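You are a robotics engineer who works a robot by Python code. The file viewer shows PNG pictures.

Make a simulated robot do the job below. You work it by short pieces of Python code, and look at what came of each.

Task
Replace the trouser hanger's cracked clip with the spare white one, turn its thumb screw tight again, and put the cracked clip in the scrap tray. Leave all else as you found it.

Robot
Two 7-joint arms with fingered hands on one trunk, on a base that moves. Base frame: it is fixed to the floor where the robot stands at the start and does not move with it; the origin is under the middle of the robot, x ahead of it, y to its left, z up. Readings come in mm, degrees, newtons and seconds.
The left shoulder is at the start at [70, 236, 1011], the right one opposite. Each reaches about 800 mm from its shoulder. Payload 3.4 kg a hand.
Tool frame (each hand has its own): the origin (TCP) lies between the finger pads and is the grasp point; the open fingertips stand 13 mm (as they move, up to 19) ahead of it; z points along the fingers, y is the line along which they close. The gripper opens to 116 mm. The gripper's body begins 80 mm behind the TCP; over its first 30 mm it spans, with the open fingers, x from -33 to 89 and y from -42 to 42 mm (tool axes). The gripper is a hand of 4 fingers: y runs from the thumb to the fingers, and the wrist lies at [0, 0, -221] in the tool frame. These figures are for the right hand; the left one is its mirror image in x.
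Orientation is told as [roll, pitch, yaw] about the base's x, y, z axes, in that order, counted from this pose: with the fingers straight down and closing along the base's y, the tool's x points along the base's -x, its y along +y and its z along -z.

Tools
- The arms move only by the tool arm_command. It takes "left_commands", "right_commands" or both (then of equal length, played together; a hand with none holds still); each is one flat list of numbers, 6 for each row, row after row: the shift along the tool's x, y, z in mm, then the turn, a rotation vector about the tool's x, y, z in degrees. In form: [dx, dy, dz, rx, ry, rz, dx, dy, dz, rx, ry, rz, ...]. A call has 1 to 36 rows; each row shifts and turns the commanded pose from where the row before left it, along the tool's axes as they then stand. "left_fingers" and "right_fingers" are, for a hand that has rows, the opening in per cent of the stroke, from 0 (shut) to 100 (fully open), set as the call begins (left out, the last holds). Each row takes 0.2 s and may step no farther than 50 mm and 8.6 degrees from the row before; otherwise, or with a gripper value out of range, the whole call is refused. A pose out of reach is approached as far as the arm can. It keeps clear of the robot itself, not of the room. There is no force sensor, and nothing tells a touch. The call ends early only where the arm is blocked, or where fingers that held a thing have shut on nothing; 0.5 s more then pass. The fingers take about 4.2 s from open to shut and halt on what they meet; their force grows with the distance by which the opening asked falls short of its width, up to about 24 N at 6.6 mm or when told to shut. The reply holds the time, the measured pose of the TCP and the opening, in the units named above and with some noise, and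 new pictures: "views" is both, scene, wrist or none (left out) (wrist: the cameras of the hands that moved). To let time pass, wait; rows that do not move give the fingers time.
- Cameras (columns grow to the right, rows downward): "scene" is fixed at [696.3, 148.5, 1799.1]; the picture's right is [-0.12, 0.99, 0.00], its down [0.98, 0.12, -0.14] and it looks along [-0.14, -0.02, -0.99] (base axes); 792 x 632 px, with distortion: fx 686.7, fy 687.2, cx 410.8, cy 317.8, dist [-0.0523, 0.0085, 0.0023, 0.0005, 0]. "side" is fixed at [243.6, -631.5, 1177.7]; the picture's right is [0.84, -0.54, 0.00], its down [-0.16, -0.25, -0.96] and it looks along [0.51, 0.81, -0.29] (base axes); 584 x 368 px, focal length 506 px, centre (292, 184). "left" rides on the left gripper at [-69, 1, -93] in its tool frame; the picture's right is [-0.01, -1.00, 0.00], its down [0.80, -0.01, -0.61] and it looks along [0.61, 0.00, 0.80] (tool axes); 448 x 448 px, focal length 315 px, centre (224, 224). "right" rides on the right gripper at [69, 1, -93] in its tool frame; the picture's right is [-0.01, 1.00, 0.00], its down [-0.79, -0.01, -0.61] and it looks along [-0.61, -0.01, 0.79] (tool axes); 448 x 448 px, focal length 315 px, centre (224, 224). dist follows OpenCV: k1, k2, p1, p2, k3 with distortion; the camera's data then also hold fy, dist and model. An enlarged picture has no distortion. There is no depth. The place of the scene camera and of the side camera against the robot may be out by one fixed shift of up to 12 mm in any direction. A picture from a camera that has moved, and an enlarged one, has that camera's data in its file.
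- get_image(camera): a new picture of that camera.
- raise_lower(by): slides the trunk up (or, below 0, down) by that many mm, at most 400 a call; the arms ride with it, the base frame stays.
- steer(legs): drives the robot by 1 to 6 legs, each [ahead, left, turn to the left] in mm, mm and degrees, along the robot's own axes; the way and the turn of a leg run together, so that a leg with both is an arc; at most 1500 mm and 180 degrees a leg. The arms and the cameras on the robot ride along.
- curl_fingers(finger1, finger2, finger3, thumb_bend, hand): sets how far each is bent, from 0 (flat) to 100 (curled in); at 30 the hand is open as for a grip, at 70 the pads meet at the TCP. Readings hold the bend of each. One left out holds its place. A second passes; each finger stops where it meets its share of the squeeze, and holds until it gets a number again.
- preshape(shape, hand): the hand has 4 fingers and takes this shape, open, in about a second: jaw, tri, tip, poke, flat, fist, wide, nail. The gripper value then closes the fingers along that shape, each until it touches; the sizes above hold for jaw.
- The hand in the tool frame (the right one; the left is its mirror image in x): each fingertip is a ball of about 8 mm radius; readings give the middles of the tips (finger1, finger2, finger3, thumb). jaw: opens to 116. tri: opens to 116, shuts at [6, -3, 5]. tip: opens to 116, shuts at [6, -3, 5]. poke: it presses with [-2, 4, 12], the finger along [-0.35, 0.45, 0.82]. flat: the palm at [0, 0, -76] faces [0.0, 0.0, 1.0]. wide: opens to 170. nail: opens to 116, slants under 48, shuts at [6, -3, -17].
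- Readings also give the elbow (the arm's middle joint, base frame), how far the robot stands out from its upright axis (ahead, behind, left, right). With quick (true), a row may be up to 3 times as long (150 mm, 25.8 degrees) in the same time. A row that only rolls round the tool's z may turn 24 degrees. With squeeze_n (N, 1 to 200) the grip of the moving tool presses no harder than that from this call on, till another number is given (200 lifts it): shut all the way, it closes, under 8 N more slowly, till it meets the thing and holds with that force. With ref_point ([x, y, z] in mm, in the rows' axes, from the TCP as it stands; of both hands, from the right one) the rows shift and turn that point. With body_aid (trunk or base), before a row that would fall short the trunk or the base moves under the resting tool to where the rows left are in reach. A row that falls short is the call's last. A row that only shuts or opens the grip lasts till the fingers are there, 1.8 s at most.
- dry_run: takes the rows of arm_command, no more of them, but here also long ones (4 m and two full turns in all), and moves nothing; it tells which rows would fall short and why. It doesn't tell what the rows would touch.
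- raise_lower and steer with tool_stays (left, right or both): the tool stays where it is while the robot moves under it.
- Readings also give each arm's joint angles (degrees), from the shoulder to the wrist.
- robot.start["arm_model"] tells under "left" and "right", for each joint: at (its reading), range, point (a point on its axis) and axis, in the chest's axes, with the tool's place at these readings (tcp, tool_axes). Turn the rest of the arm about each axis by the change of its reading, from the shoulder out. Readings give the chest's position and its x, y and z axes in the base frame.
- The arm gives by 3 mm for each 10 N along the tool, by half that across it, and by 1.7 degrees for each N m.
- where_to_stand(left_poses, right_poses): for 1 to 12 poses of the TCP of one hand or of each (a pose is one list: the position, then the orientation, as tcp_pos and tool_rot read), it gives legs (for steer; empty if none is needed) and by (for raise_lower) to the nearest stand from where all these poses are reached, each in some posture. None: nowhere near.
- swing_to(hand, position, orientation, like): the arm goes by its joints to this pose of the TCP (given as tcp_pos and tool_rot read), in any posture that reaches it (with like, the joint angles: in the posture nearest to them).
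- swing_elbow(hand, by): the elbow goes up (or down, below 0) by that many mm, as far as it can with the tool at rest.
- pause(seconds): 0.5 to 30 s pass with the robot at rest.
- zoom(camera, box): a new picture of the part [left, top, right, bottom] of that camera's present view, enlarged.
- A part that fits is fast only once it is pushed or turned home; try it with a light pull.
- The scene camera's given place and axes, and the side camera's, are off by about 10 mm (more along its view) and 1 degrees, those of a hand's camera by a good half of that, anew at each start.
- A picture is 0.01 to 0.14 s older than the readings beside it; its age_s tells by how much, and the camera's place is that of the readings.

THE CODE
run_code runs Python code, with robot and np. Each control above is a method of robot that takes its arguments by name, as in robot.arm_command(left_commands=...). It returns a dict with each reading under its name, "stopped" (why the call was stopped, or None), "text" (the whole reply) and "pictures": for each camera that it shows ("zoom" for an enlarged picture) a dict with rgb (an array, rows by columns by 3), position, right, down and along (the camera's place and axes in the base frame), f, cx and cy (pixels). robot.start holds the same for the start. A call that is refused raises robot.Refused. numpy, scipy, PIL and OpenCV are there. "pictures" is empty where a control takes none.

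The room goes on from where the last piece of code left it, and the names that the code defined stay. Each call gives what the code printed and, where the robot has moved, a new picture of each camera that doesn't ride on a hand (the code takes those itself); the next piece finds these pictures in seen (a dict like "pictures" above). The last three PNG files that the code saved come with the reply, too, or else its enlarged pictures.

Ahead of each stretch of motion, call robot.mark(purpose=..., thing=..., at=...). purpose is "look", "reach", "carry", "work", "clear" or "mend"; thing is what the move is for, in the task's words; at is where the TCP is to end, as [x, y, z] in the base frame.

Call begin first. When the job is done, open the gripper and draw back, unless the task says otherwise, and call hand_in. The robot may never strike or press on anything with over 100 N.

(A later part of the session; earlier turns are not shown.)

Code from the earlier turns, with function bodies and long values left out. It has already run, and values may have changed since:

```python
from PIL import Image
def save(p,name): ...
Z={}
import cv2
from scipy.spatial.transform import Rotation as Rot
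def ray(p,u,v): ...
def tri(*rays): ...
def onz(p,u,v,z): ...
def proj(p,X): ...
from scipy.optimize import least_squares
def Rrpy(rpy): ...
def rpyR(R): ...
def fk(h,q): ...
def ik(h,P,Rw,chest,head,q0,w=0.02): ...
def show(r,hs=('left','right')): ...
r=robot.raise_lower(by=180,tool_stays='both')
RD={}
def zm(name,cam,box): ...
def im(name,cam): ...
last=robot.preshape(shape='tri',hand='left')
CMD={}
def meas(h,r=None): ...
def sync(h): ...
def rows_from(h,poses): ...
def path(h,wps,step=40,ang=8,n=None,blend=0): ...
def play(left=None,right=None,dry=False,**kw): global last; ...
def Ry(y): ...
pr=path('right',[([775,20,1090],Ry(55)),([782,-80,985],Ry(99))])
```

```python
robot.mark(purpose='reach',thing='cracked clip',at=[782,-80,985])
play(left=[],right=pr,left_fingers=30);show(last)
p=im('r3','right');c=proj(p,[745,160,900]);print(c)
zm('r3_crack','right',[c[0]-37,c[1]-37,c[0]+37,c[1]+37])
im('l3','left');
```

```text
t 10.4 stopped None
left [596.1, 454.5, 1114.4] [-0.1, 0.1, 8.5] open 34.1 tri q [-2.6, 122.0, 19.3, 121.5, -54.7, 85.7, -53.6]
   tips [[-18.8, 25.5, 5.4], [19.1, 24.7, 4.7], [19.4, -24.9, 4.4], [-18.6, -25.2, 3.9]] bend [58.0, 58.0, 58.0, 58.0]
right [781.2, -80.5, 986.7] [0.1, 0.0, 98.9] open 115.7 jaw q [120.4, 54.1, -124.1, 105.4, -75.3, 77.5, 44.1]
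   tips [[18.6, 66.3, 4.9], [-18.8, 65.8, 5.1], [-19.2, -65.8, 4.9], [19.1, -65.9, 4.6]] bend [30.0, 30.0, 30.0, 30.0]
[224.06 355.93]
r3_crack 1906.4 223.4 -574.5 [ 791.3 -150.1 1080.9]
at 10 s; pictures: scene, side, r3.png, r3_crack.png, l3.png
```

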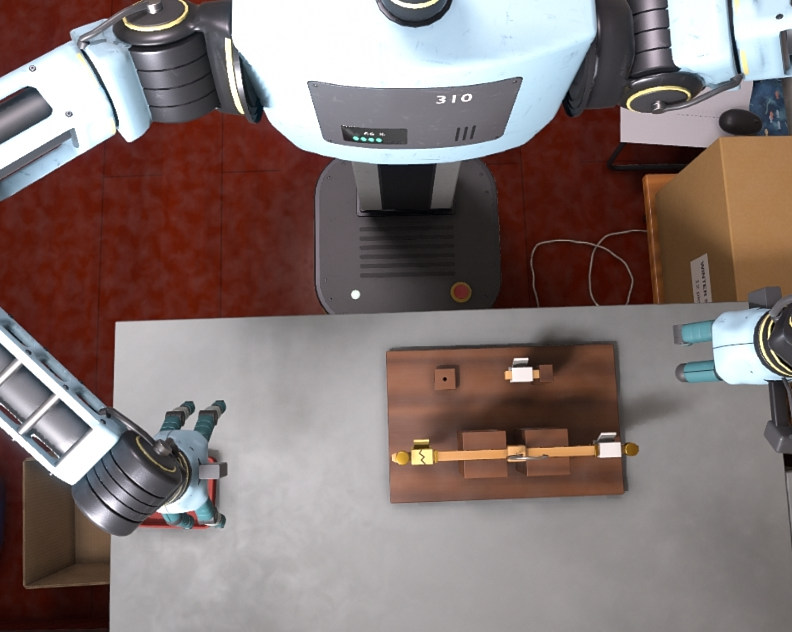

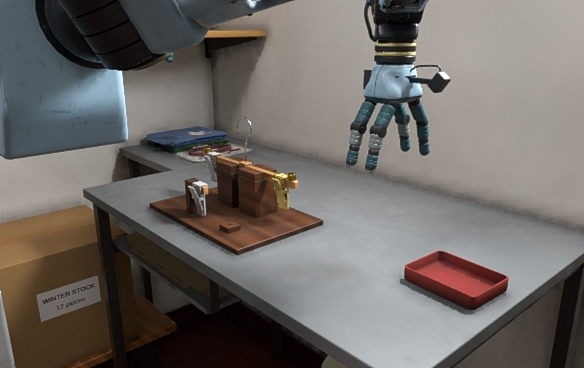

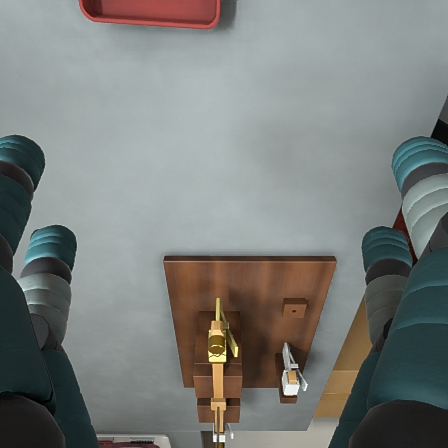

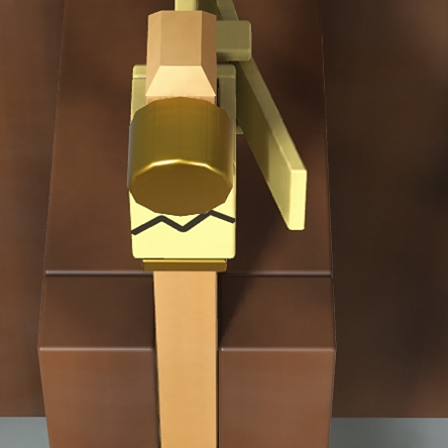

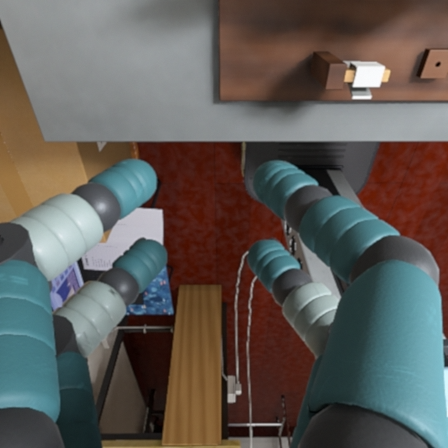

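```python
def tool2w(h,x,r=None):
    P,R=meas(h,r);return P+R@np.array(x,float)
def zat(name,cam,X,half):
    p=robot.get_image(camera=cam)['pictures'][cam];c=proj(p,X);H,W=p['rgb'].shape[:2]
    hw=half*W/H
    c[0]=np.clip(c[0],hw,W-hw);c[1]=np.clip(c[1],half,H-half)
    return zm(name,cam,[c[0]-hw,c[1]-half,c[0]+hw,c[1]+half])
def sphere_outline(p,X,r=8):
    d=np.array(X)-p['position'];L=np.linalg.norm(d);d/=L
    a=np.cross(d,[0.3,0.5,0.8]);a/=np.linalg.norm(a);b=np.cross(d,a)
    rr=r*L/np.sqrt(L*L-r*r)
    return np.array([proj(p,X+rr*(a*np.cos(t)+b*np.sin(t))) for t in np.linspace(0,2*np.pi,60)])
def drawpoly(img,pts,col=(255,0,0)):
    cv2.polylines(img,[np.round((np.array(pts)-.5)*16).astype(np.int32)],False,col,1,cv2.LINE_AA,4)
def tipsnom(h,op):
    s=1 if h=='right' else -1;y=op/2+8
    return np.array([[19*s,y,5],[-19*s,y,5],[-19*s,-y,5],[19*s,-y,5]],float)
zat('r3_spare','right',[622,290,865],37);zat('r3_hole','right',[632,194,815],50)
tiles={}
for h,op in(('left',34.8),('right',116)):
    T=[]
    for i,t in enumerate(tipsnom(h,op)):
        X=tool2w(h,t);p=zat(f'{h[0]}3_tip{i}',h,X,45);img=p['rgb'].copy();drawpoly(img,sphere_outline(p,X));T.append(img)
    tiles[h]=np.vstack([np.hstack(T[:2]),np.hstack(T[2:])])
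for h in tiles: Image.fromarray(tiles[h]).save('tips_'+h+'.png')
Image.fromarray(np.hstack([Z['r3_spare']['rgb'],Z['r3_hole']['rgb']])).save('m.png')
```

```text
r3_spare 1906.4 -210.7 -770.1 [ 791.3 -150.1 1080.9]
r3_hole 1410.8 -124.1 -194.0 [ 791.3 -150.1 1080.9]
l3_tip0 1567.5 612.3 502.8 [ 665.2  464.2 1206.5]
l3_tip1 1567.5 548.6 92.1 [ 665.2  464.2 1206.5]
l3_tip2 1567.5 -59.2 87.1 [ 665.2  464.2 1206.5]
l3_tip3 1567.5 -125.4 495.3 [ 665.2  464.2 1206.5]
r3_tip0 1567.5 -667.0 506.7 [ 791.3 -150.1 1080.9]
r3_tip1 1567.5 -552.0 100.6 [ 791.3 -150.1 1080.9]
r3_tip2 1567.5 1003.0 88.6 [ 791.3 -150.1 1080.9]
r3_tip3 1567.5 1115.0 489.8 [ 791.3 -150.1 1080.9]
at 10 s; pictures: tips_left.png, tips_right.png, m.png
```

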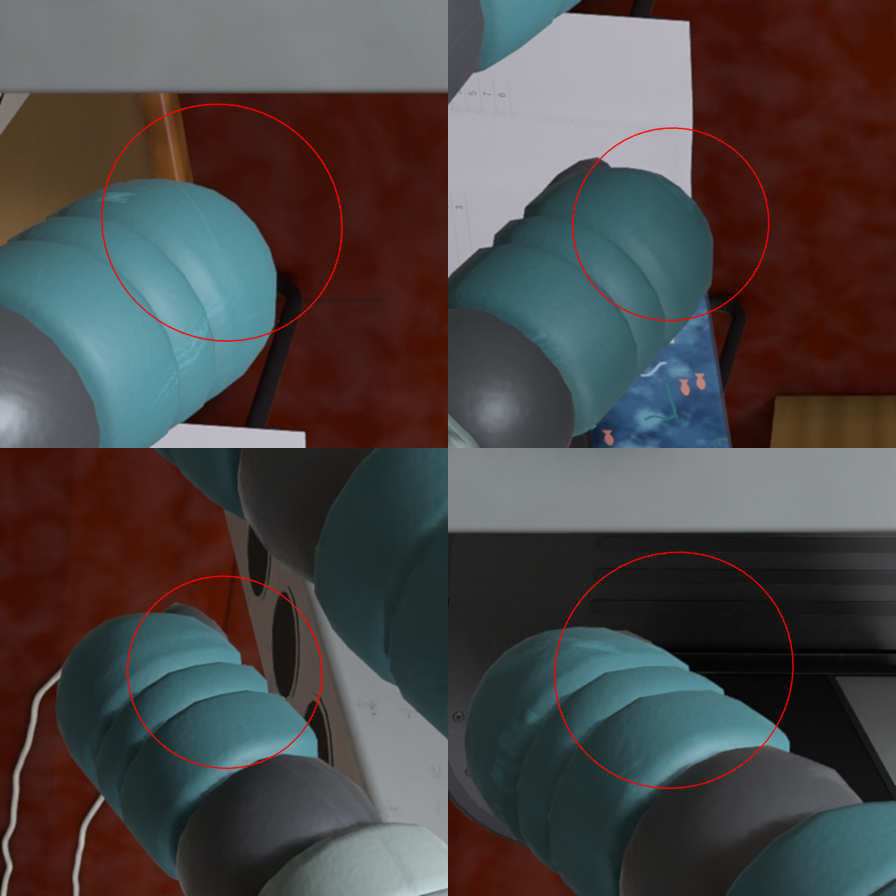

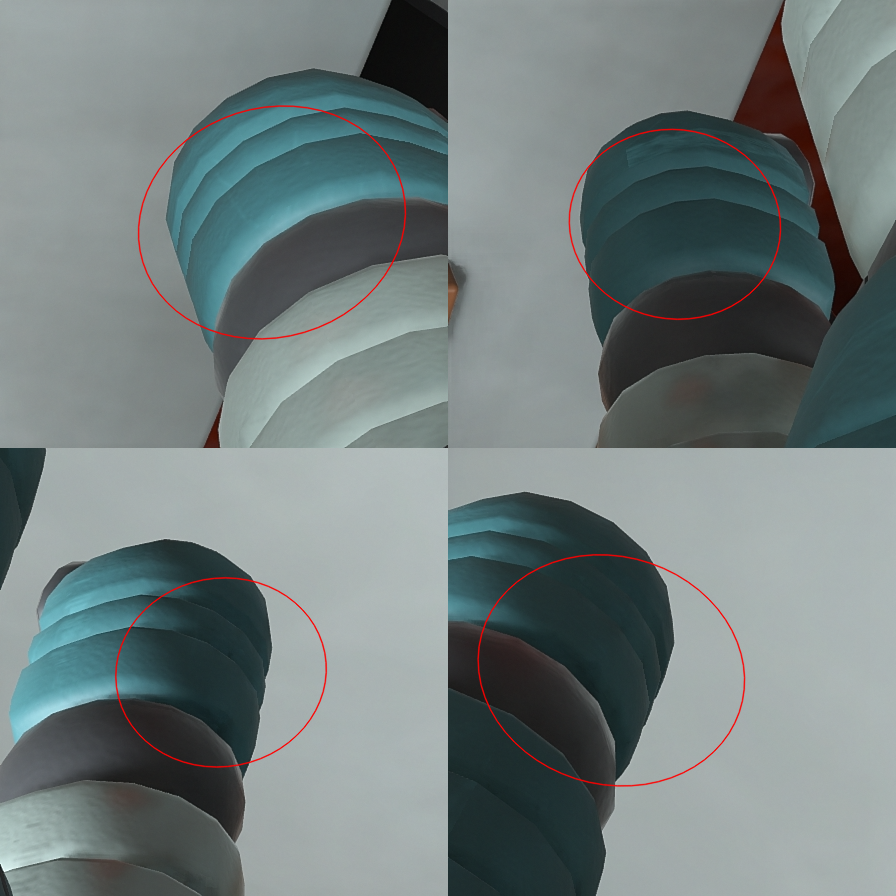

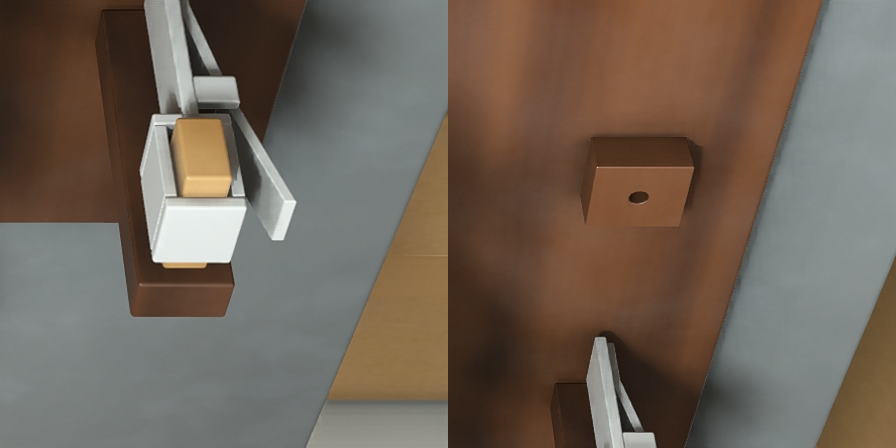

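```python
for k in ['s0','s_crack','s_spare','s_hand']: Z[k]['cam']='scene';RD[k]=robot.start
for k in ['d0','d1','d_spare','d_screw','d_hand']: Z[k]['cam']='side';RD[k]=robot.start
Z['r0_board']['cam']='right';RD['r0_board']=robot.start
zm('d_hand3','side',[335,115,445,180]);zm('s_hand3','scene',[110,390,290,540])
zm('r3_board','right',[155,245,345,435])
```

```text
d_hand3 2683.9 -228.3 377.8 [ 243.6 -631.5 1177.7]
s_hand3 2847.0 1279.6 -299.4 [ 696.3  148.5 1799.1]
r3_board 742.5 162.7 -49.5 [ 791.3 -150.1 1080.9]
at 10 s; pictures: d_hand3.png, s_hand3.png, r3_board.png
```

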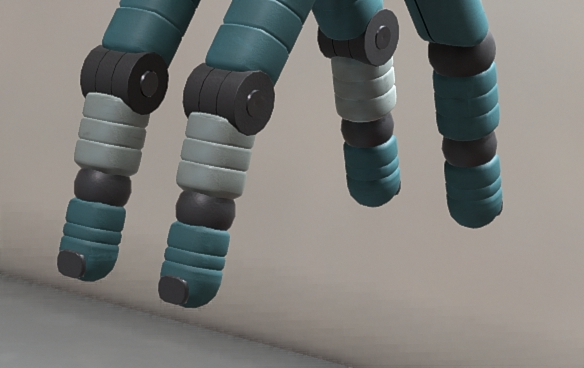

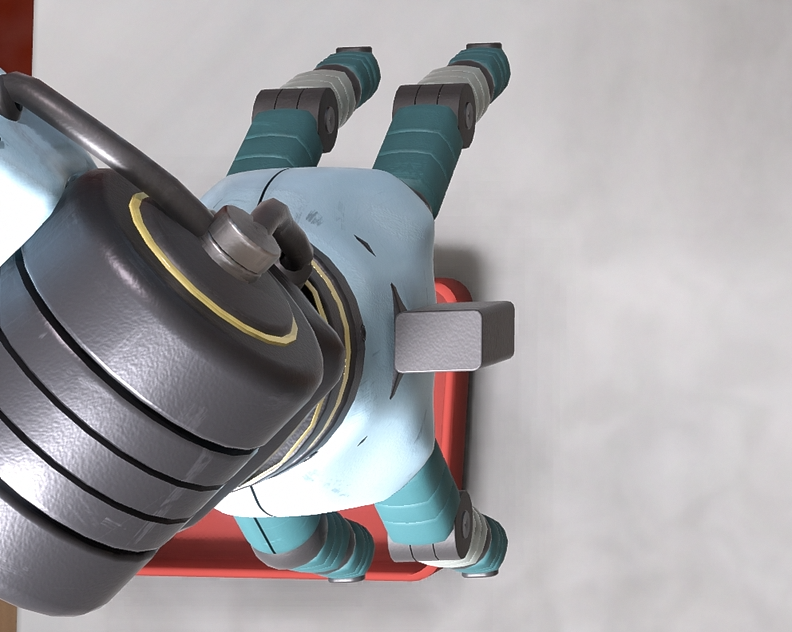

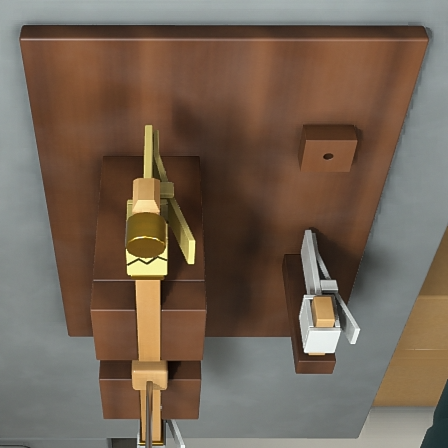

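```python
OBS={
'screw':[('s_crack',200,372),('d_screw',304,90),('r0_board',143.5,413),('r2_crack',121,260),('r3_crack',181,187.5)],
'zig':[('s_crack',445,358),('r2_crack',276,250),('r3_crack',183,229),('d_screw',159,106)],
'tip_n':[('s_crack',79,336),('r2_crack',45,228),('r3_crack',199,66),('d_screw',358,223)],
'tip_f':[('s_crack',81,400),('r3_crack',164,66),('d_screw',399,216)],
'bar_n':[('s_crack',123,316),('r3_crack',216,96),('d_screw',318,202)],
'bar_f':[('s_crack',126,421),('r3_crack',146,96),('d_screw',388,187)],
'lev_e':[('s_crack',327,167),('r2_crack',207,104),('r3_crack',306,170)],
'lev_i':[('s_crack',497,161),('r2_crack',321,104),('r3_crack',305,228)],
'sl_ni':[('s_crack',535,265),('r2_crack',339,190),('r3_crack',236,259),('d_screw',48,113)],
'sl_fi':[('s_crack',542,439),('r2_crack',333,305),('r3_crack',133,259),('d_screw',157,82)],
'sl_ne':[('s_crack',298,274),('r2_crack',184,190),('d_screw',192,158)],
'sl_fe':[('s_crack',302,448),('r2_crack',183,306),('r0_board',165,412)],
'hole':[('s0',189,181),('d_spare',404,296),('r0_board',239,107.5),('l2_spare',419.5,195.5),('r3_hole',190.5,197.5)],
'bnr':[('s0',19,100),('d0',250,365),('r0_board',58,36),('r3_board',429,39)],
'bfr':[('s0',31,541),('d0',485,290),('r0_board',53,364),('r3_board',20,39)],
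'bnl':[('s0',681,79),('d0',27,247),('l3',219.5,101)],
'bfl':[('s0',714,516),('r3_board',67,337)],
'sp_ne':[('s_spare',249,255),('d_spare',238,78),('r3_spare',247,199),('l2_spare',239,266)],
'sp_fe':[('s_spare',255,411),('d_spare',277,68),('r3_spare',165,199),('l2_spare',254,203)],
'sp_fi':[('s_spare',485,402),('d_spare',235,52),('r3_spare',152,263),('l2_spare',168,203)],
'sp_ni':[('s_spare',477,247),('r3_spare',231,263),('l2_spare',157,267)],
'spl_e':[('s_spare',271,152),('r3_spare',296,202),('l2_spare',209,304)],
'spl_i':[('s_spare',432,146),('r3_spare',284,239),('l2_spare',151,304)],
'post_nl':[('s_spare',704,221),('d_spare',148,45),('r3_spare',226,317),('l2_spare',70,275)],
'post_fl':[('s_spare',717,413),('r3_spare',132,317),('l2_spare',81,196)],
'hub':[('s0',398,396),('d0',280,136),('r3_board',149.5,381)],
'screw2':[('s0',736,386),('d0',180,99)],
}
def off(L,o): return [(u-o[0],v-o[1]) for u,v in L]
TL=tipsnom('left',34.8);TR=tipsnom('right',116)
SIL=[('l3_tip0','left',TL[0],[(190,182),(215,191),(240,208),(260,235),(275,270),(276,300),(272,325)]),
('l3_tip1','left',TL[1],off([(640,168),(660,173),(680,185),(698,206),(712,236),(713,262),(710,282)],(448,0))),
('l3_tip2','left',TL[2],off([(125,614),(105,620),(84,636),(68,658),(58,684),(56,705),(60,732)],(0,448))),
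('l3_tip3','left',TL[3],off([(555,629),(530,635),(503,653),(483,677),(468,710),(465,740),(469,770)],(448,448))),
('r3_tip0','right',TR[0],[(360,77),(313,69),(268,77),(232,96),(200,125),(175,160),(166,215)]),
('r3_tip1','right',TR[1],off([(725,118),(687,110),(650,115),(622,129),(598,150),(584,178),(580,215)],(448,0))),
('r3_tip2','right',TR[2],off([(128,547),(165,539),(192,542),(222,553),(248,572),(265,598),(272,645)],(0,448))),
('r3_tip3','right',TR[3],off([(480,499),(525,492),(572,501),(615,522),(647,550),(667,590),(674,640)],(448,448)))]
TIPC=[('d_hand','right',TR[0],152.5,270),('d_hand','right',TR[3],296,300),('d_hand','right',TR[2],411,293),
('d_hand2','right',TR[0],128,292),('d_hand2','right',TR[1],203,288),('d_hand2','right',TR[3],371,307),('d_hand2','right',TR[2],449,302),
('d_hand3','right',TR[0],192,277.5),('d_hand3','right',TR[1],90,252),('d_hand3','right',TR[2],373,181.5),('d_hand3','right',TR[3],474,201),
('s_hand3','right',TR[0],350,77),('s_hand3','right',TR[1],481,73),('s_hand3','right',TR[2],477,545),('s_hand3','right',TR[3],345,550)]
CAMS=['scene','side','left','right']
def corr(name,cal,shot=None):
    p=Z[name];c=p['cam'];e=cal[c];q={k:v for k,v in p.items()}
    B=np.array([p['right'],p['down'],p['along']]).T
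    u,_,vt=np.linalg.svd(B);B=u@vt
    pos=p['position']+B@e[:3];B=B@cv2.Rodrigues(np.radians(e[3:6]))[0]
    if shot is not None and c in('left','right'):
        pos=pos+shot[:3];B=cv2.Rodrigues(np.radians(shot[3:]))[0]@B
    q['position']=pos;q['right'],q['down'],q['along']=B.T;return q
def skey(n): return (Z[n]['cam'],RD[n]['time'])
def bundle(verbose=True):
    global CAL,PT,SH
    names=sorted({o[0] for v in OBS.values() for o in v}|{t[0] for t in TIPC})
    shots=sorted({skey(n) for n in names if Z[n]['cam'] in('left','right')})
    keys=list(OBS)
    x0=np.r_[np.zeros(24),np.zeros(6*len(shots)),np.concatenate([tri(*[ray(Z[o[0]],*o[1:]) for o in OBS[k]])[0] for k in keys]),8.]
    def un(x):
        cal={c:x[6*i:6*i+6] for i,c in enumerate(CAMS)};sh={s:x[24+6*i:30+6*i] for i,s in enumerate(shots)}
        return cal,sh,dict(zip(keys,x[24+6*len(shots):-1].reshape(-1,3))),x[-1]
    def f(x,lab=None):
        cal,sh,pt,rad=un(x);C={n:corr(n,cal,sh.get(skey(n))) for n in names};out=[]
        def add(l,v):
            out.extend(v)
            if lab is not None: lab.append((l,np.round(v,1)))
        for k in keys:
            for n,u,v in OBS[k]:
                p=C[n];sig=max(1.0,0.25*p['f']/np.linalg.norm(pt[k]-p['position']))
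                add((k,n),(proj(p,pt[k])-[u,v])/sig)
        for n,h,t,L in SIL:
            p=corr(n,cal);X=tool2w(h,t,RD[n])
            add(n,[(np.linalg.norm(np.cross(X-p['position'],ray(p,u,v)[1]))-rad)/0.3 for u,v in L])
        for n,h,t,u,v in TIPC:
            p=C[n];X=tool2w(h,t,RD[n]);add(n,(proj(p,X)-[u,v])/(0.7*p['f']/np.linalg.norm(X-p['position'])))
        for c in CAMS: out.extend(cal[c]/(np.r_[12,12,15,1,1,1] if c in('scene','side') else np.r_[5,5,6,.6,.6,.6]))
        for s in shots: out.extend(sh[s]/np.r_[.5,.5,.5,.07,.07,.07])
        out.append((rad-8)/.3)
        return np.array(out)
    s=least_squares(f,x0,loss='soft_l1',f_scale=2,x_scale='jac',max_nfev=40)
    CAL,SH,PT,rad=un(s.x);lab=[];f(s.x,lab)
    if verbose:
        print('rms',np.sqrt(np.mean(s.fun**2)),'rad',rad)
        for l,v in lab:
            if np.abs(v).max()>2.2: print(' big',l,v)
        for d in(CAL,SH,PT):
            for k,v in d.items(): print(k,v)
import time;t=time.time();bundle();print(time.time()-t)
```

```text
rms 0.9334279807984717 rad 7.801524785653247
 big ('sl_ni', 's_crack') [-0.   2.5]
 big ('bnr', 'd0') [6.7 2.1]
 big ('sp_ne', 's_spare') [-3.7  0.6]
 big ('sp_ne', 'd_spare') [-4.2  2.8]
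 big ('sp_ne', 'r3_spare') [-0.4  2.7]
 big ('sp_fe', 'd_spare') [0.9 3.4]
 big d_hand2 [2.6 1.3]
scene [-1.38  0.96 -4.75  0.36  0.47 -0.43]
side [ 6.65  6.97 -4.01 -0.43  0.14  0.31]
left [ 5.71 -3.41 -7.04 -0.03  0.03  0.13]
right [ 0.7   1.13  5.64 -0.56  0.35 -0.55]
('left', 6.7) [ 0.04 -0.01 -0.28  0.02 -0.   -0.01]
('left', 10.4) [ 0.12 -0.17 -0.03 -0.02 -0.02  0.01]
('right', 0.0) [ 0.11 -0.1   0.12 -0.01 -0.01 -0.06]
('right', 5.8) [-0.29  0.86  0.1   0.09  0.03 -0.  ]
('right', 10.4) [ 0.1   0.17 -0.63 -0.04  0.01 -0.03]
screw [749.88 151.44 900.48]
zig [745.47 179.4  892.18]
tip_n [748.91 137.16 886.65]
tip_f [755.33 138.1  886.44]
bar_n [745.47 141.72 888.95]
bar_f [757.27 143.68 888.65]
lev_e [725.54 163.15 888.17]
lev_i [722.38 182.83 888.01]
sl_ni [734.22 188.6  891.49]
sl_fi [753.01 191.89 891.5 ]
sl_ne [738.61 161.2  890.99]
sl_fe [757.22 164.33 892.6 ]
hole [636.37 198.68 805.29]
bnr [605.37 108.62 793.55]
bfr [820.9  143.04 792.19]
bnl [552.7  443.18 790.54]
bfl [768.1  476.45 792.21]
sp_ne [613.25 284.45 864.01]
sp_fe [631.73 288.   863.41]
sp_fi [627.33 315.65 864.91]
sp_ni [608.79 312.18 865.55]
spl_e [599.77 287.25 861.75]
spl_i [596.45 306.7  861.35]
post_nl [602.04 339.43 866.01]
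post_fl [625.08 343.68 865.7 ]
hub [726.11 298.2  894.86]
screw2 [702.64 446.36 900.96]
13.466269969940186
at 10 s; pictures: none, as the robot has not moved
```

```python
ANG=9.1
EA=np.array([np.cos(np.radians(ANG)),np.sin(np.radians(ANG)),0]);ES=np.array([-EA[1],EA[0],0]);EZ=np.array([0,0,1.])
HB=np.array([EA,ES,EZ])
PINL=np.array([-19,0,5.])
def RL(yaw,tilt=6.): return Ry(yaw)@Rot.from_euler('y',tilt,degrees=True).as_matrix()
def poseL(X,yaw): R=RL(yaw);return np.array(X,float)-R@PINL,R
P,R=poseL(PT['screw'],-81);print('other pair',P+R@[19,0,5],'wrist',P+R@[0,0,-221])
P,R=poseL(PT['screw']+[-8,25,170],-81);print(P,rpyR(R))
ch=np.array(last['chest position']);q0=np.array(last['left_joint angles'])
q1,e,el=ik('left',P,R,ch,8.56,np.array([100,13,-97,83,-79,86,-110.]));print(q1,e,el)
C=Rot.from_euler('z',8.56,degrees=True).as_matrix()
for a in np.linspace(0,1,11):
    p,Rr,pts=fk('left',q0+(q1-q0)*a);print(round(a,1),C@p+ch,(C@Rr)[:,2],C@pts[3]+ch)
print(play(left=path('left',[(P,R),poseL(PT['screw'],-81)]),dry=True))
```

```text
other pair [743.97 188.76 904.45] wrist [ 750.62  146.77 1127.23]
[ 739.01  194.58 1077.44] [  0.   6. -81.]
[ 115.42   12.63 -103.     82.36  -66.73   92.35 -113.4 ] 0.0008793177478982084 [ 558.05  414.24 1301.98]
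0.0 [ 596.1   452.88 1114.97] [ 0.  0. -1.] [ 316.1   574.25 1342.07]
0.1 [ 602.16  481.93 1114.56] [ 0.09 -0.17 -0.98] [ 290.27  597.78 1295.3 ]
0.2 [ 613.74  490.28 1102.36] [ 0.15 -0.35 -0.93] [ 286.53  613.2  1243.23]
0.3 [ 634.09  475.6  1086.41] [ 0.17 -0.5  -0.85] [ 305.26  619.78 1194.88]
0.4 [ 660.33  439.27 1074.31] [ 0.13 -0.61 -0.78] [ 343.03  616.95 1158.55]
0.5 [ 685.77  386.52 1069.58] [ 0.05 -0.67 -0.74] [ 393.29  604.4  1140.3 ]
0.6 [ 704.09  325.87 1070.61] [-0.06 -0.66 -0.75] [ 447.63  582.17 1142.93]
0.7 [ 713.29  267.69 1072.68] [-0.14 -0.57 -0.81] [ 497.4   550.77 1165.56]
0.8 [ 717.2   222.2  1072.22] [-0.18 -0.41 -0.9 ] [ 535.22  511.24 1204.08]
0.9 [ 723.5   196.94 1070.95] [-0.13 -0.17 -0.98] [ 556.09  465.09 1252.05]
1.0 [ 739.01  194.58 1077.44] [-0.02  0.1  -0.99] [ 558.05  414.24 1301.98]
left hand would fall short: row 9, 10, 11, 12, 13, 14, 15, 16 (row 9: joint 1, 2 at its end (1 is at the shoulder); short by 29.0 mm and 8.0 degrees; another posture of the arm reaches the last pose; with body_aid the robot looks for a place from which the rows are in reach)
left fingertips at the last pose, as now bent (base frame): [[775.0, 154.0, 900.0], [769.0, 192.0, 904.0], [719.0, 184.0, 904.0], [725.0, 146.0, 901.0]]
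at 10 s; pictures: scene, side
```

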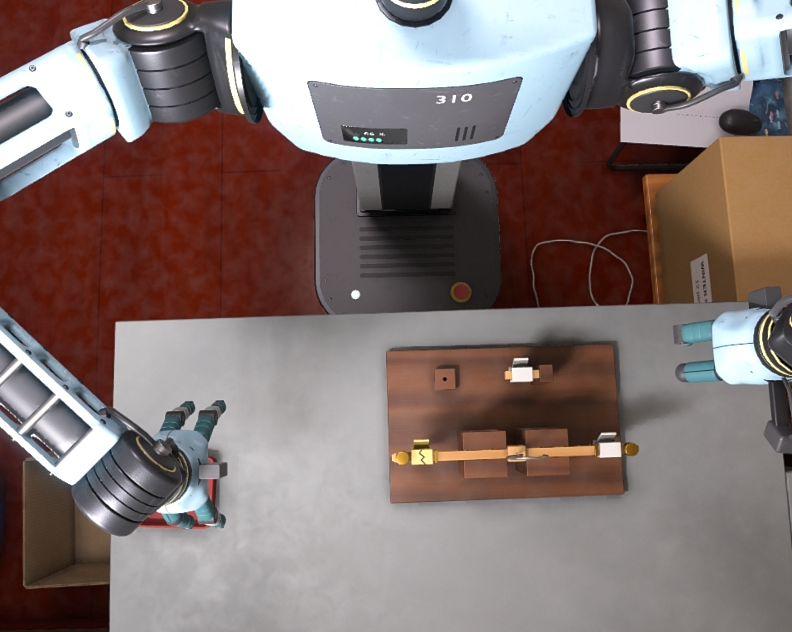

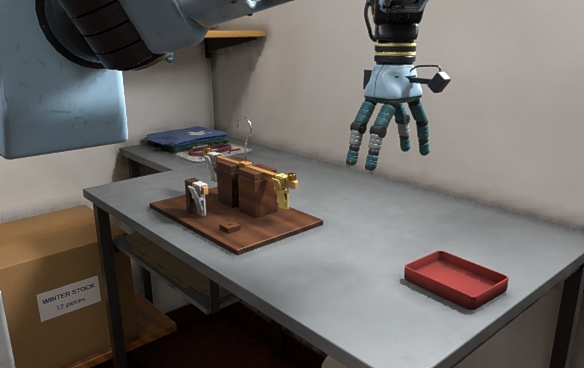

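```python
def C_(name): return corr(name,CAL)
def zat(name,cam,X,half):
    p=robot.get_image(camera=cam)['pictures'][cam];p['cam']=cam;Z['_']=p;c=proj(C_('_'),X);H,W=p['rgb'].shape[:2]
    hw=half*W/H
    c[0]=np.clip(c[0],hw,W-hw);c[1]=np.clip(c[1],half,H-half)
    p=robot.zoom(camera=cam,box=[float(b) for b in[c[0]-hw,c[1]-half,c[0]+hw,c[1]+half]])['pictures']['zoom']; p['cam']=cam; Z[name]=p; RD[name]=last;return p
def sheet(names,fn='m.png',marks=None,cols=2):
    T=[]
    for n in names:
        img=Z[n]['rgb'].copy()
        for X in (marks or []):
            u=proj(C_(n),X);drawpoly(img,[u-[4,0],u+[4,0]]);drawpoly(img,[u-[0,4],u+[0,4]])
        T.append(img)
    rows=[T[i:i+cols] for i in range(0,len(T),cols)]
    W=max(sum(t.shape[1] for t in r) for r in rows);H=sum(max(t.shape[0] for t in r) for r in rows)
    out=np.zeros((H,W,3),np.uint8);y=0
    for r in rows:
        x=0
        for t in r: out[y:y+t.shape[0],x:x+t.shape[1]]=t;x+=t.shape[1]
        y+=max(t.shape[0] for t in r)
    Image.fromarray(out).save(fn)
SC=PT['screw'].copy()
P,R=poseL(SC+[-3,12,160],-81)
robot.mark(purpose='reach',thing='thumb screw',at=poseL(SC,-81)[0].tolist())
last=robot.swing_to(hand='left',position=P.tolist(),orientation=rpyR(R).tolist(),like=[112,12,-100,81,-69,92,-114]);show(last)
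CMD['left']=(P,R)
im('l4','left');zat('l4_crack','left',SC+ES*20,55);zat('l4_spare','left',PT['sp_fe'],50)
sheet(['l4','l4_crack','l4_spare'],marks=list(PT.values()))
```

```text
t 14.6 stopped None
left [743.6, 180.6, 1067.3] [-0.2, 6.1, -81.2] open 34.2 tri q [111.2, 10.8, -99.2, 80.7, -70.9, 94.2, -111.8]
   tips [[-18.8, 25.5, 5.4], [19.1, 24.7, 4.7], [19.4, -24.9, 4.4], [-18.6, -25.2, 3.9]] bend [58.0, 58.0, 58.0, 58.0]
right [781.6, -82.2, 984.0] [0.1, 0.0, 98.9] open 115.7 jaw q [119.5, 54.5, -123.1, 105.6, -75.9, 77.8, 44.3]
   tips [[18.6, 66.3, 4.9], [-18.8, 65.8, 5.1], [-19.2, -65.8, 4.9], [19.1, -65.9, 4.6]] bend [30.0, 30.0, 30.0, 30.0]
at 15 s; pictures: scene, side, l4.png, m.png
```

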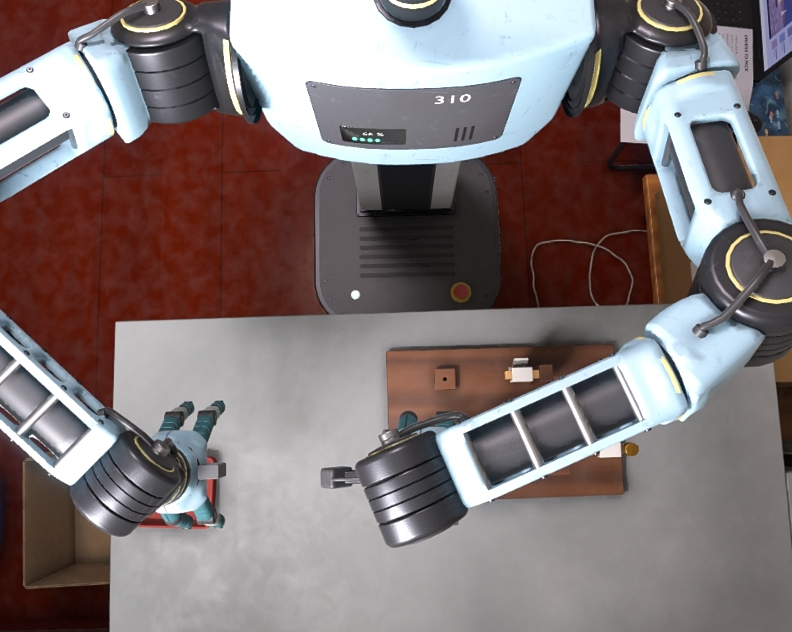

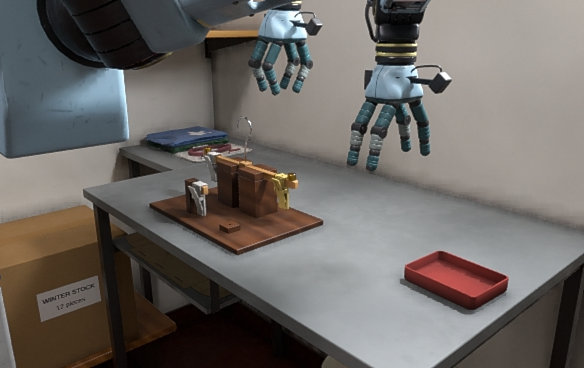

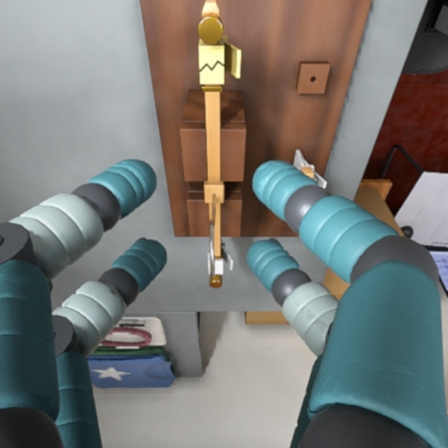

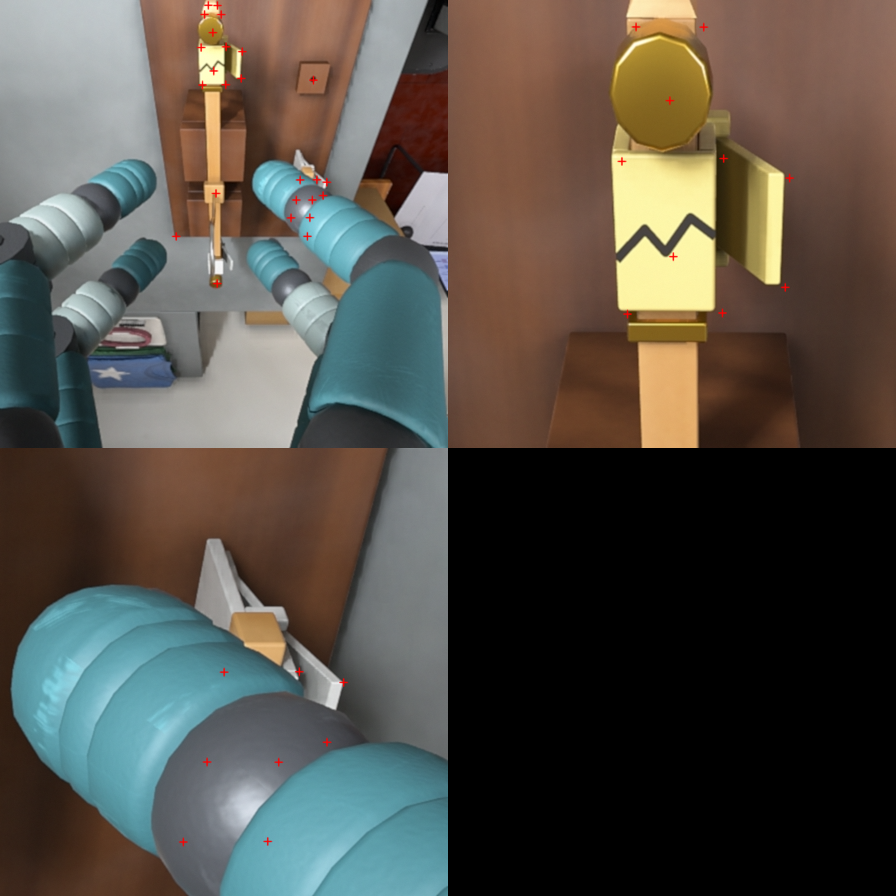

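```python
def addobs(name,d,o=(0,0)):
    for k,(u,v) in d.items(): OBS.setdefault(k,[]).append((name,u-o[0],v-o[1]))
addobs('l4_crack',{'screw':(662,93),'zig':(666,251),'bar_f':(627,18),'bar_n':(696,18),'lev_e':(784,173),'lev_i':(780,284),'sl_fi':(619,311),'sl_ni':(716,311),'sl_fe':(612,153),'sl_ne':(717,153)},(448,0))
addobs('l4',{'hole':(312.5,79),'screw2':(215.5,283),'bfl':(174,237)})
addobs('l4_spare',{'spl_e':(343,683)},(0,448))
play(left=path('left',[poseL(SC+[0,0,18],-81)],step=30),left_fingers=23);show(last)
print('pinch rel',HB@(tool2w('left',PINL)-SC),'cmd',CMD['left'][0])
zat('l5','left',SC+ES*8+EZ*6,85);zat('r5','right',SC+EZ*6,37);zat('d5','side',SC+EZ*6+ES*10,22);zat('l5b','left',PT['hole'],100)
sheet(['l5','r5','d5','l5b'],marks=list(PT.values())+[tool2w('left',t) for t in tipsnom('left',26.7)])
```

```text
t 16.0 stopped None
left [745.1, 168.0, 925.6] [-0.3, 6.2, -81.2] open 26.0 tri q [97.9, 7.4, -107.4, 81.1, -81.4, 80.9, -108.2]
   tips [[-19.6, 20.9, 5.1], [19.2, 20.9, 5.7], [19.1, -20.9, 4.9], [-19.4, -21.1, 5.6]] bend [61.0, 61.0, 61.0, 61.0]
right [781.7, -82.2, 984.0] [0.1, 0.0, 98.9] open 115.7 jaw q [119.5, 54.5, -123.1, 105.6, -76.0, 77.8, 44.4]
   tips [[18.6, 66.3, 4.9], [-18.8, 65.8, 5.1], [-19.2, -65.8, 4.9], [19.1, -65.9, 4.6]] bend [30.0, 30.0, 30.0, 30.0]
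pinch rel [-2.22 -1.24 18.1 ] cmd [747.01 169.58 925.44]
at 16 s; pictures: scene, side, m.png
```

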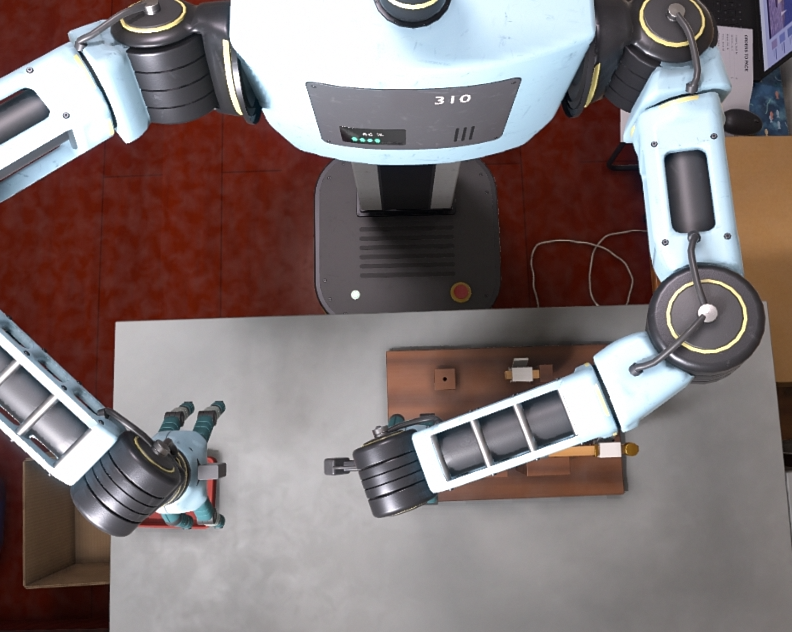

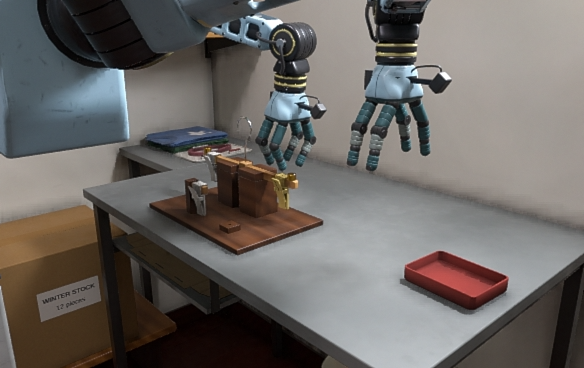

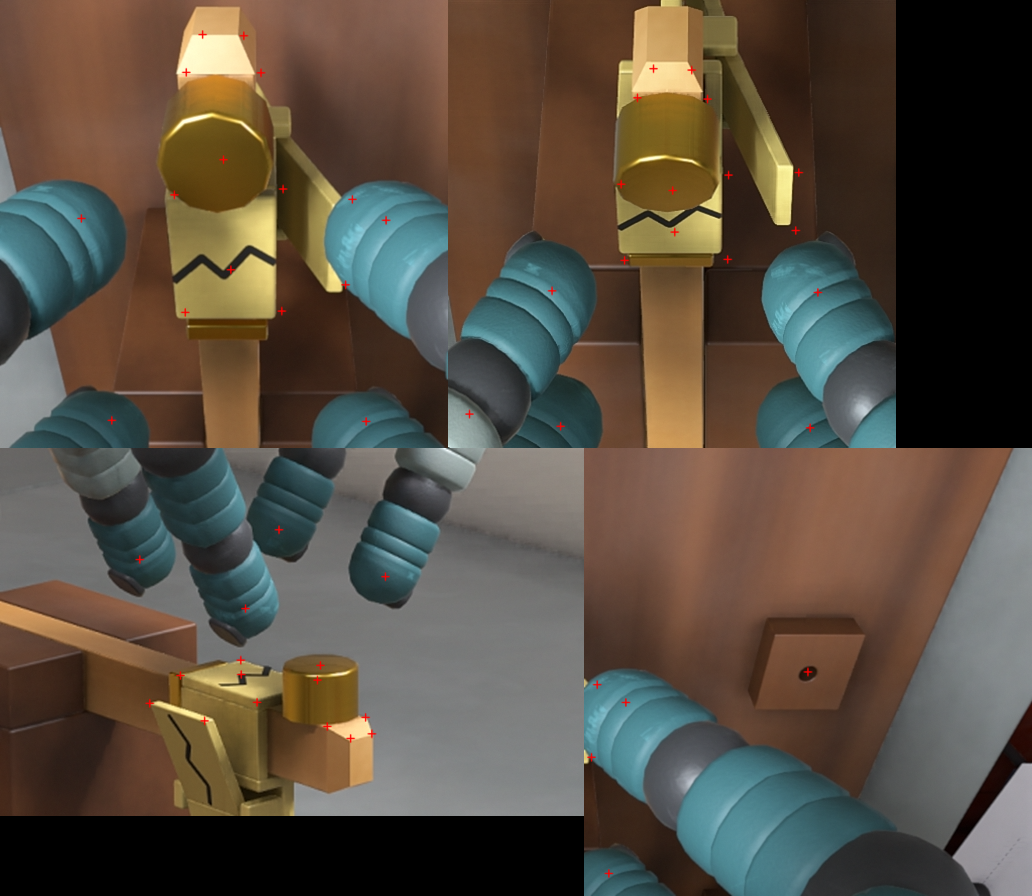

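```python
addobs('l5',{'screw':(215.5,162),'zig':(224,275),'bar_f':(181,73),'bar_n':(256,73),'tip_f':(196,35),'tip_n':(239,35),'lev_i':(342,292),'sl_fi':(177,319),'sl_ni':(277,319)})
addobs('r5',{'screw':(667,184),'zig':(669,225),'bar_f':(633,93),'bar_n':(703,93),'tip_f':(650,62),'tip_n':(686,62),'lev_e':(793,166),'lev_i':(791,224),'sl_fi':(619,254),'sl_ni':(722,254)},(448,0))
addobs('l5b',{'hole':(808,673.5)},(584,448))
T5=tipsnom('left',26.2)
SIL+=[('l5','left',T5[0],[(66,180),(88,184),(107,196),(120,213),(126,236),(124,257)]),
('l5','left',T5[3],[(385,181),(362,186),(343,199),(331,216),(325,240),(328,260)]),
('r5','left',T5[0],off([(556,242),(573,251),(587,265),(595,283),(596,303)],(448,0))),
('r5','left',T5[3],off([(803,243),(786,250),(772,263),(764,280),(762,300)],(448,0)))]
TIPC+=[('d5','left',T5[0],381,574-448),('d5','left',T5[3],246,608-448),('d5','left',T5[2],142,558-448),('d5','left',T5[1],279,528-448)]
def bundle(verbose=True):
    global CAL,PT,SH
    names=sorted({o[0] for v in OBS.values() for o in v}|{t[0] for t in TIPC}|{t[0] for t in SIL})
    shots=sorted({skey(n) for n in names if Z[n]['cam'] in('left','right')})
    keys=list(OBS)
    x0=np.r_[np.concatenate([CAL[c] for c in CAMS]),np.zeros(6*len(shots)),np.concatenate([tri(*[ray(C_(o[0]),*o[1:]) for o in OBS[k]])[0] for k in keys]),8.]
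    def un(x):
        cal={c:x[6*i:6*i+6] for i,c in enumerate(CAMS)};sh={s:x[24+6*i:30+6*i] for i,s in enumerate(shots)}
        return cal,sh,dict(zip(keys,x[24+6*len(shots):-1].reshape(-1,3))),x[-1]
    W={}
    def tw(h,t,n):
        k=(h,tuple(t),n)
        if k not in W: W[k]=tool2w(h,t,RD[n])
        return W[k]
    def f(x,lab=None):
        cal,sh,pt,rad=un(x);C={n:corr(n,cal,sh.get(skey(n))) for n in names};out=[]
        def add(l,v):
            out.extend(v)
            if lab is not None: lab.append((l,np.round(v,1)))
        for k in keys:
            for n,u,v in OBS[k]:
                p=C[n];sig=max(1.0,0.25*p['f']/np.linalg.norm(pt[k]-p['position']))
                add((k,n),(proj(p,pt[k])-[u,v])/sig)
        for n,h,t,L in SIL:
            p=C[n];X=tw(h,t,n)+sh.get((h,RD[n]['time']),np.zeros(6))[:3]-p['position']
            D=np.array([ray(p,u,v)[1] for u,v in L]);add(n,(np.sqrt(X@X-(D@X)**2)-rad)/0.35)
        for n,h,t,u,v in TIPC:
            p=C[n];X=tw(h,t,n)+sh.get((h,RD[n]['time']),np.zeros(6))[:3];add(n,(proj(p,X)-[u,v])/(0.6*p['f']/np.linalg.norm(X-p['position'])))
        for c in CAMS: out.extend(cal[c]/(np.r_[12,12,15,1,1,1] if c in('scene','side') else np.r_[5,5,6,.6,.6,.6]))
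        for s in shots: out.extend(sh[s]/np.r_[.5,.5,.5,.07,.07,.07])
        out.append((rad-8)/.3)
        return np.array(out)
    s=least_squares(f,x0,loss='soft_l1',f_scale=2,x_scale='jac',max_nfev=15)
    CAL,SH,PT,rad=un(s.x);lab=[];f(s.x,lab)
    if verbose:
        print('rms',np.sqrt(np.mean(s.fun**2)),'rad',rad)
        for l,v in lab:
            if np.abs(v).max()>2.2: print(' big',l,v)
        for d in(CAL,SH):
            for k,v in d.items(): print(k,v)
        for k,v in PT.items(): print(k,v,HB@(v-PT['screw']))
bundle()
print('pinch rel',HB@(tool2w('left',PINL)+SH[('left',16.0)][:3]-PT['screw']))
```

```text
rms 1.0871932530130262 rad 7.7997950463379215
 big ('sl_ni', 's_crack') [0.5 2.7]
 big ('sl_ni', 'd_screw') [-0.1 -2.3]
 big ('sl_fe', 'r0_board') [-2.8 -0.1]
 big ('bnr', 'd0') [6.6 1.6]
 big ('bnl', 'l3') [ 1.3 -3.9]
 big ('sp_ne', 's_spare') [-3.5  0.5]
 big ('sp_ne', 'd_spare') [-3.9  2.5]
 big ('sp_ne', 'r3_spare') [-0.4  2.5]
 big ('sp_fe', 'd_spare') [1.  3.2]
 big l5 [-0.8 -1.5 -2.1 -2.4 -2.3 -1.5]
scene [-1.97  1.11 -8.01  0.39  0.45 -0.49]
side [ 8.36  9.43 -8.67 -0.31  0.08  0.24]
left [ 5.83 -5.39 -5.29 -0.25  0.18  0.15]
right [ 0.64  1.07  5.61 -0.59  0.36 -0.54]
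('left', 6.7) [-0.12  0.2  -0.09  0.02  0.01  0.  ]
('left', 10.4) [ 0.42 -0.15 -0.11  0.09  0.63 -0.07]
('left', 14.6) [-0.31  0.17 -0.33 -0.01  0.01  0.01]
('left', 16.0) [ 0.12  1.03  0.35 -0.54  0.09  0.07]
('right', 0.0) [-0.12 -0.41 -0.14 -0.07  0.01 -0.08]
('right', 5.8) [-0.3   0.44  1.08  0.04  0.03 -0.01]
('right', 10.4) [ 0.84 -1.77 -0.5   0.   -0.01  0.04]
('right', 16.0) [-0.36 -0.06  0.03  0.04  0.04  0.05]
screw [750.21 150.79 900.14] [0. 0. 0.]
zig [745.78 178.85 891.8 ] [ 0.06 28.41 -8.35]
tip_n [749.2  136.43 886.2 ] [ -3.27 -14.02 -13.94]
tip_f [755.56 137.36 886.12] [  3.16 -14.11 -14.02]
bar_n [745.74 140.96 888.66] [ -5.98  -9.   -11.48]
bar_f [757.53 142.95 888.44] [  5.98  -8.9  -11.7 ]
lev_e [725.76 162.61 887.77] [-22.28  15.53 -12.37]
lev_i [722.53 182.38 887.66] [-22.33  35.57 -12.48]
sl_ni [734.45 188.23 891.25] [-9.64 39.46 -8.9 ]
sl_fi [753.37 191.48 891.16] [ 9.55 39.68 -8.98]
sl_ne [738.84 160.64 890.71] [-9.67 11.52 -9.44]
sl_fe [757.77 163.75 891.29] [ 9.51 11.6  -8.85]
hole [635.98 197.99 804.57] [-105.33   64.67  -95.58]
bnr [605.18 107.75 792.89] [-150.01  -19.57 -107.26]
bfr [821.42 142.45 791.47] [  69.    -19.49 -108.67]
bnl [551.62 443.29 790.19] [-149.83  320.22 -109.95]
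bfl [768.13 476.88 792.07] [  69.27  319.15 -108.07]
sp_ne [612.84 284.2  863.66] [-114.54  153.46  -36.49]
sp_fe [631.36 287.79 863.06] [-95.69 154.07 -37.08]
sp_fi [626.93 315.47 864.65] [-95.68 182.11 -35.5 ]
sp_ni [608.39 311.94 865.33] [-114.56  181.55  -34.82]
spl_e [599.3  286.95 861.5 ] [-127.48  158.31  -38.64]
spl_i [596.03 306.42 861.11] [-127.63  178.05  -39.03]
post_nl [601.57 339.23 865.82] [-116.97  209.58  -34.32]
post_fl [624.69 343.51 865.55] [-93.46 210.15 -34.59]
hub [726.13 298.08 894.71] [ -0.49 149.25  -5.43]
screw2 [702.47 446.81 900.56] [ -0.33 299.84   0.41]
pinch rel [-2.17  0.45 18.78]
at 16 s; pictures: none, as the robot has not moved
```

```python
for n in ['l2','l3','l4','l5','r0_board','r2_crack','r3','r5']:
    p=Z[n];h=p['cam'];P,R=meas(h,RD[n]);print(n,R.T@(p['position']-P),1000*R.T@p['along'],1000*R.T@p['right'])
print(last['text'])
```

```text
l2 [-68.92  -0.68 -92.32] [607.78  -6.56 794.07] [ -10.81 -999.98   -0.17]
l3 [-69.61  -0.78 -92.22] [608.05  -6.32 793.97] [ -10.71 -999.97    0.23]
l4 [-67.76   0.43 -94.64] [605.22  -5.72 796.04] [ -11.08 -999.99    1.3 ]
l5 [-67.98   0.4  -95.1 ] [605.77  -5.27 795.61] [  -8.96 -999.93    0.34]
r0_board [ 69.    -0.14 -93.4 ] [-606.8    -5.59  794.79] [  -8.1  1000.      0.95]
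r2_crack [ 69.93  -0.79 -93.6 ] [-606.29   -8.93  795.19] [-10.04 999.94   3.55]
r3 [ 70.32   0.95 -94.2 ] [-605.72   -4.44  795.59] [ -9.11 999.93  -1.35]
r5 [ 68.82  -0.4  -93.7 ] [-606.59   -5.38  794.99] [ -8.91 999.96  -0.15]
time: 16.0
left_tcp_pos: [745.1, 168.0, 925.6]
left_tool_rot: [-0.3, 6.2, -81.2]
left_opening: 26.0
left_shape: tri
left_bend: [61.0, 61.0, 61.0, 61.0]
left_fingertips: [[-19.6, 20.9, 5.1], [19.2, 20.9, 5.7], [19.1, -20.9, 4.9], [-19.4, -21.1, 5.6]]
left_joint angles: [97.9, 7.4, -107.4, 81.1, -81.4, 80.9, -108.2]
left_elbow: [585.2, 394.7, 1217.6]
right_tcp_pos: [781.7, -82.2, 984.0]
right_tool_rot: [0.1, 0.0, 98.9]
right_opening: 115.7
right_shape: jaw
right_bend: [30.0, 30.0, 30.0, 30.0]
right_fingertips: [[18.6, 66.3, 4.9], [-18.8, 65.8, 5.1], [-19.2, -65.8, 4.9], [19.1, -65.9, 4.6]]
right_joint angles: [119.5, 54.5, -123.1, 105.6, -76.0, 77.8, 44.4]
right_elbow: [578.5, -304.6, 1266.7]
left joints allow a turn about the tool's z of: [60.0, -300.0]
trunk travel left (down, up): [-697.0, 243.0]
robot x, y, heading: [280.8, 99.4, 8.4]
stands out: [543.0, 263.0, 310.0, 521.0]
chest position: [286.2, 100.4, 1191.0]
chest axes: [[0.9888, 0.1489, -0.0032], [-0.1489, 0.9888, 0.001], [0.0033, -0.0006, 1.0]]
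at 16 s; pictures: none, as the robot has not moved
```

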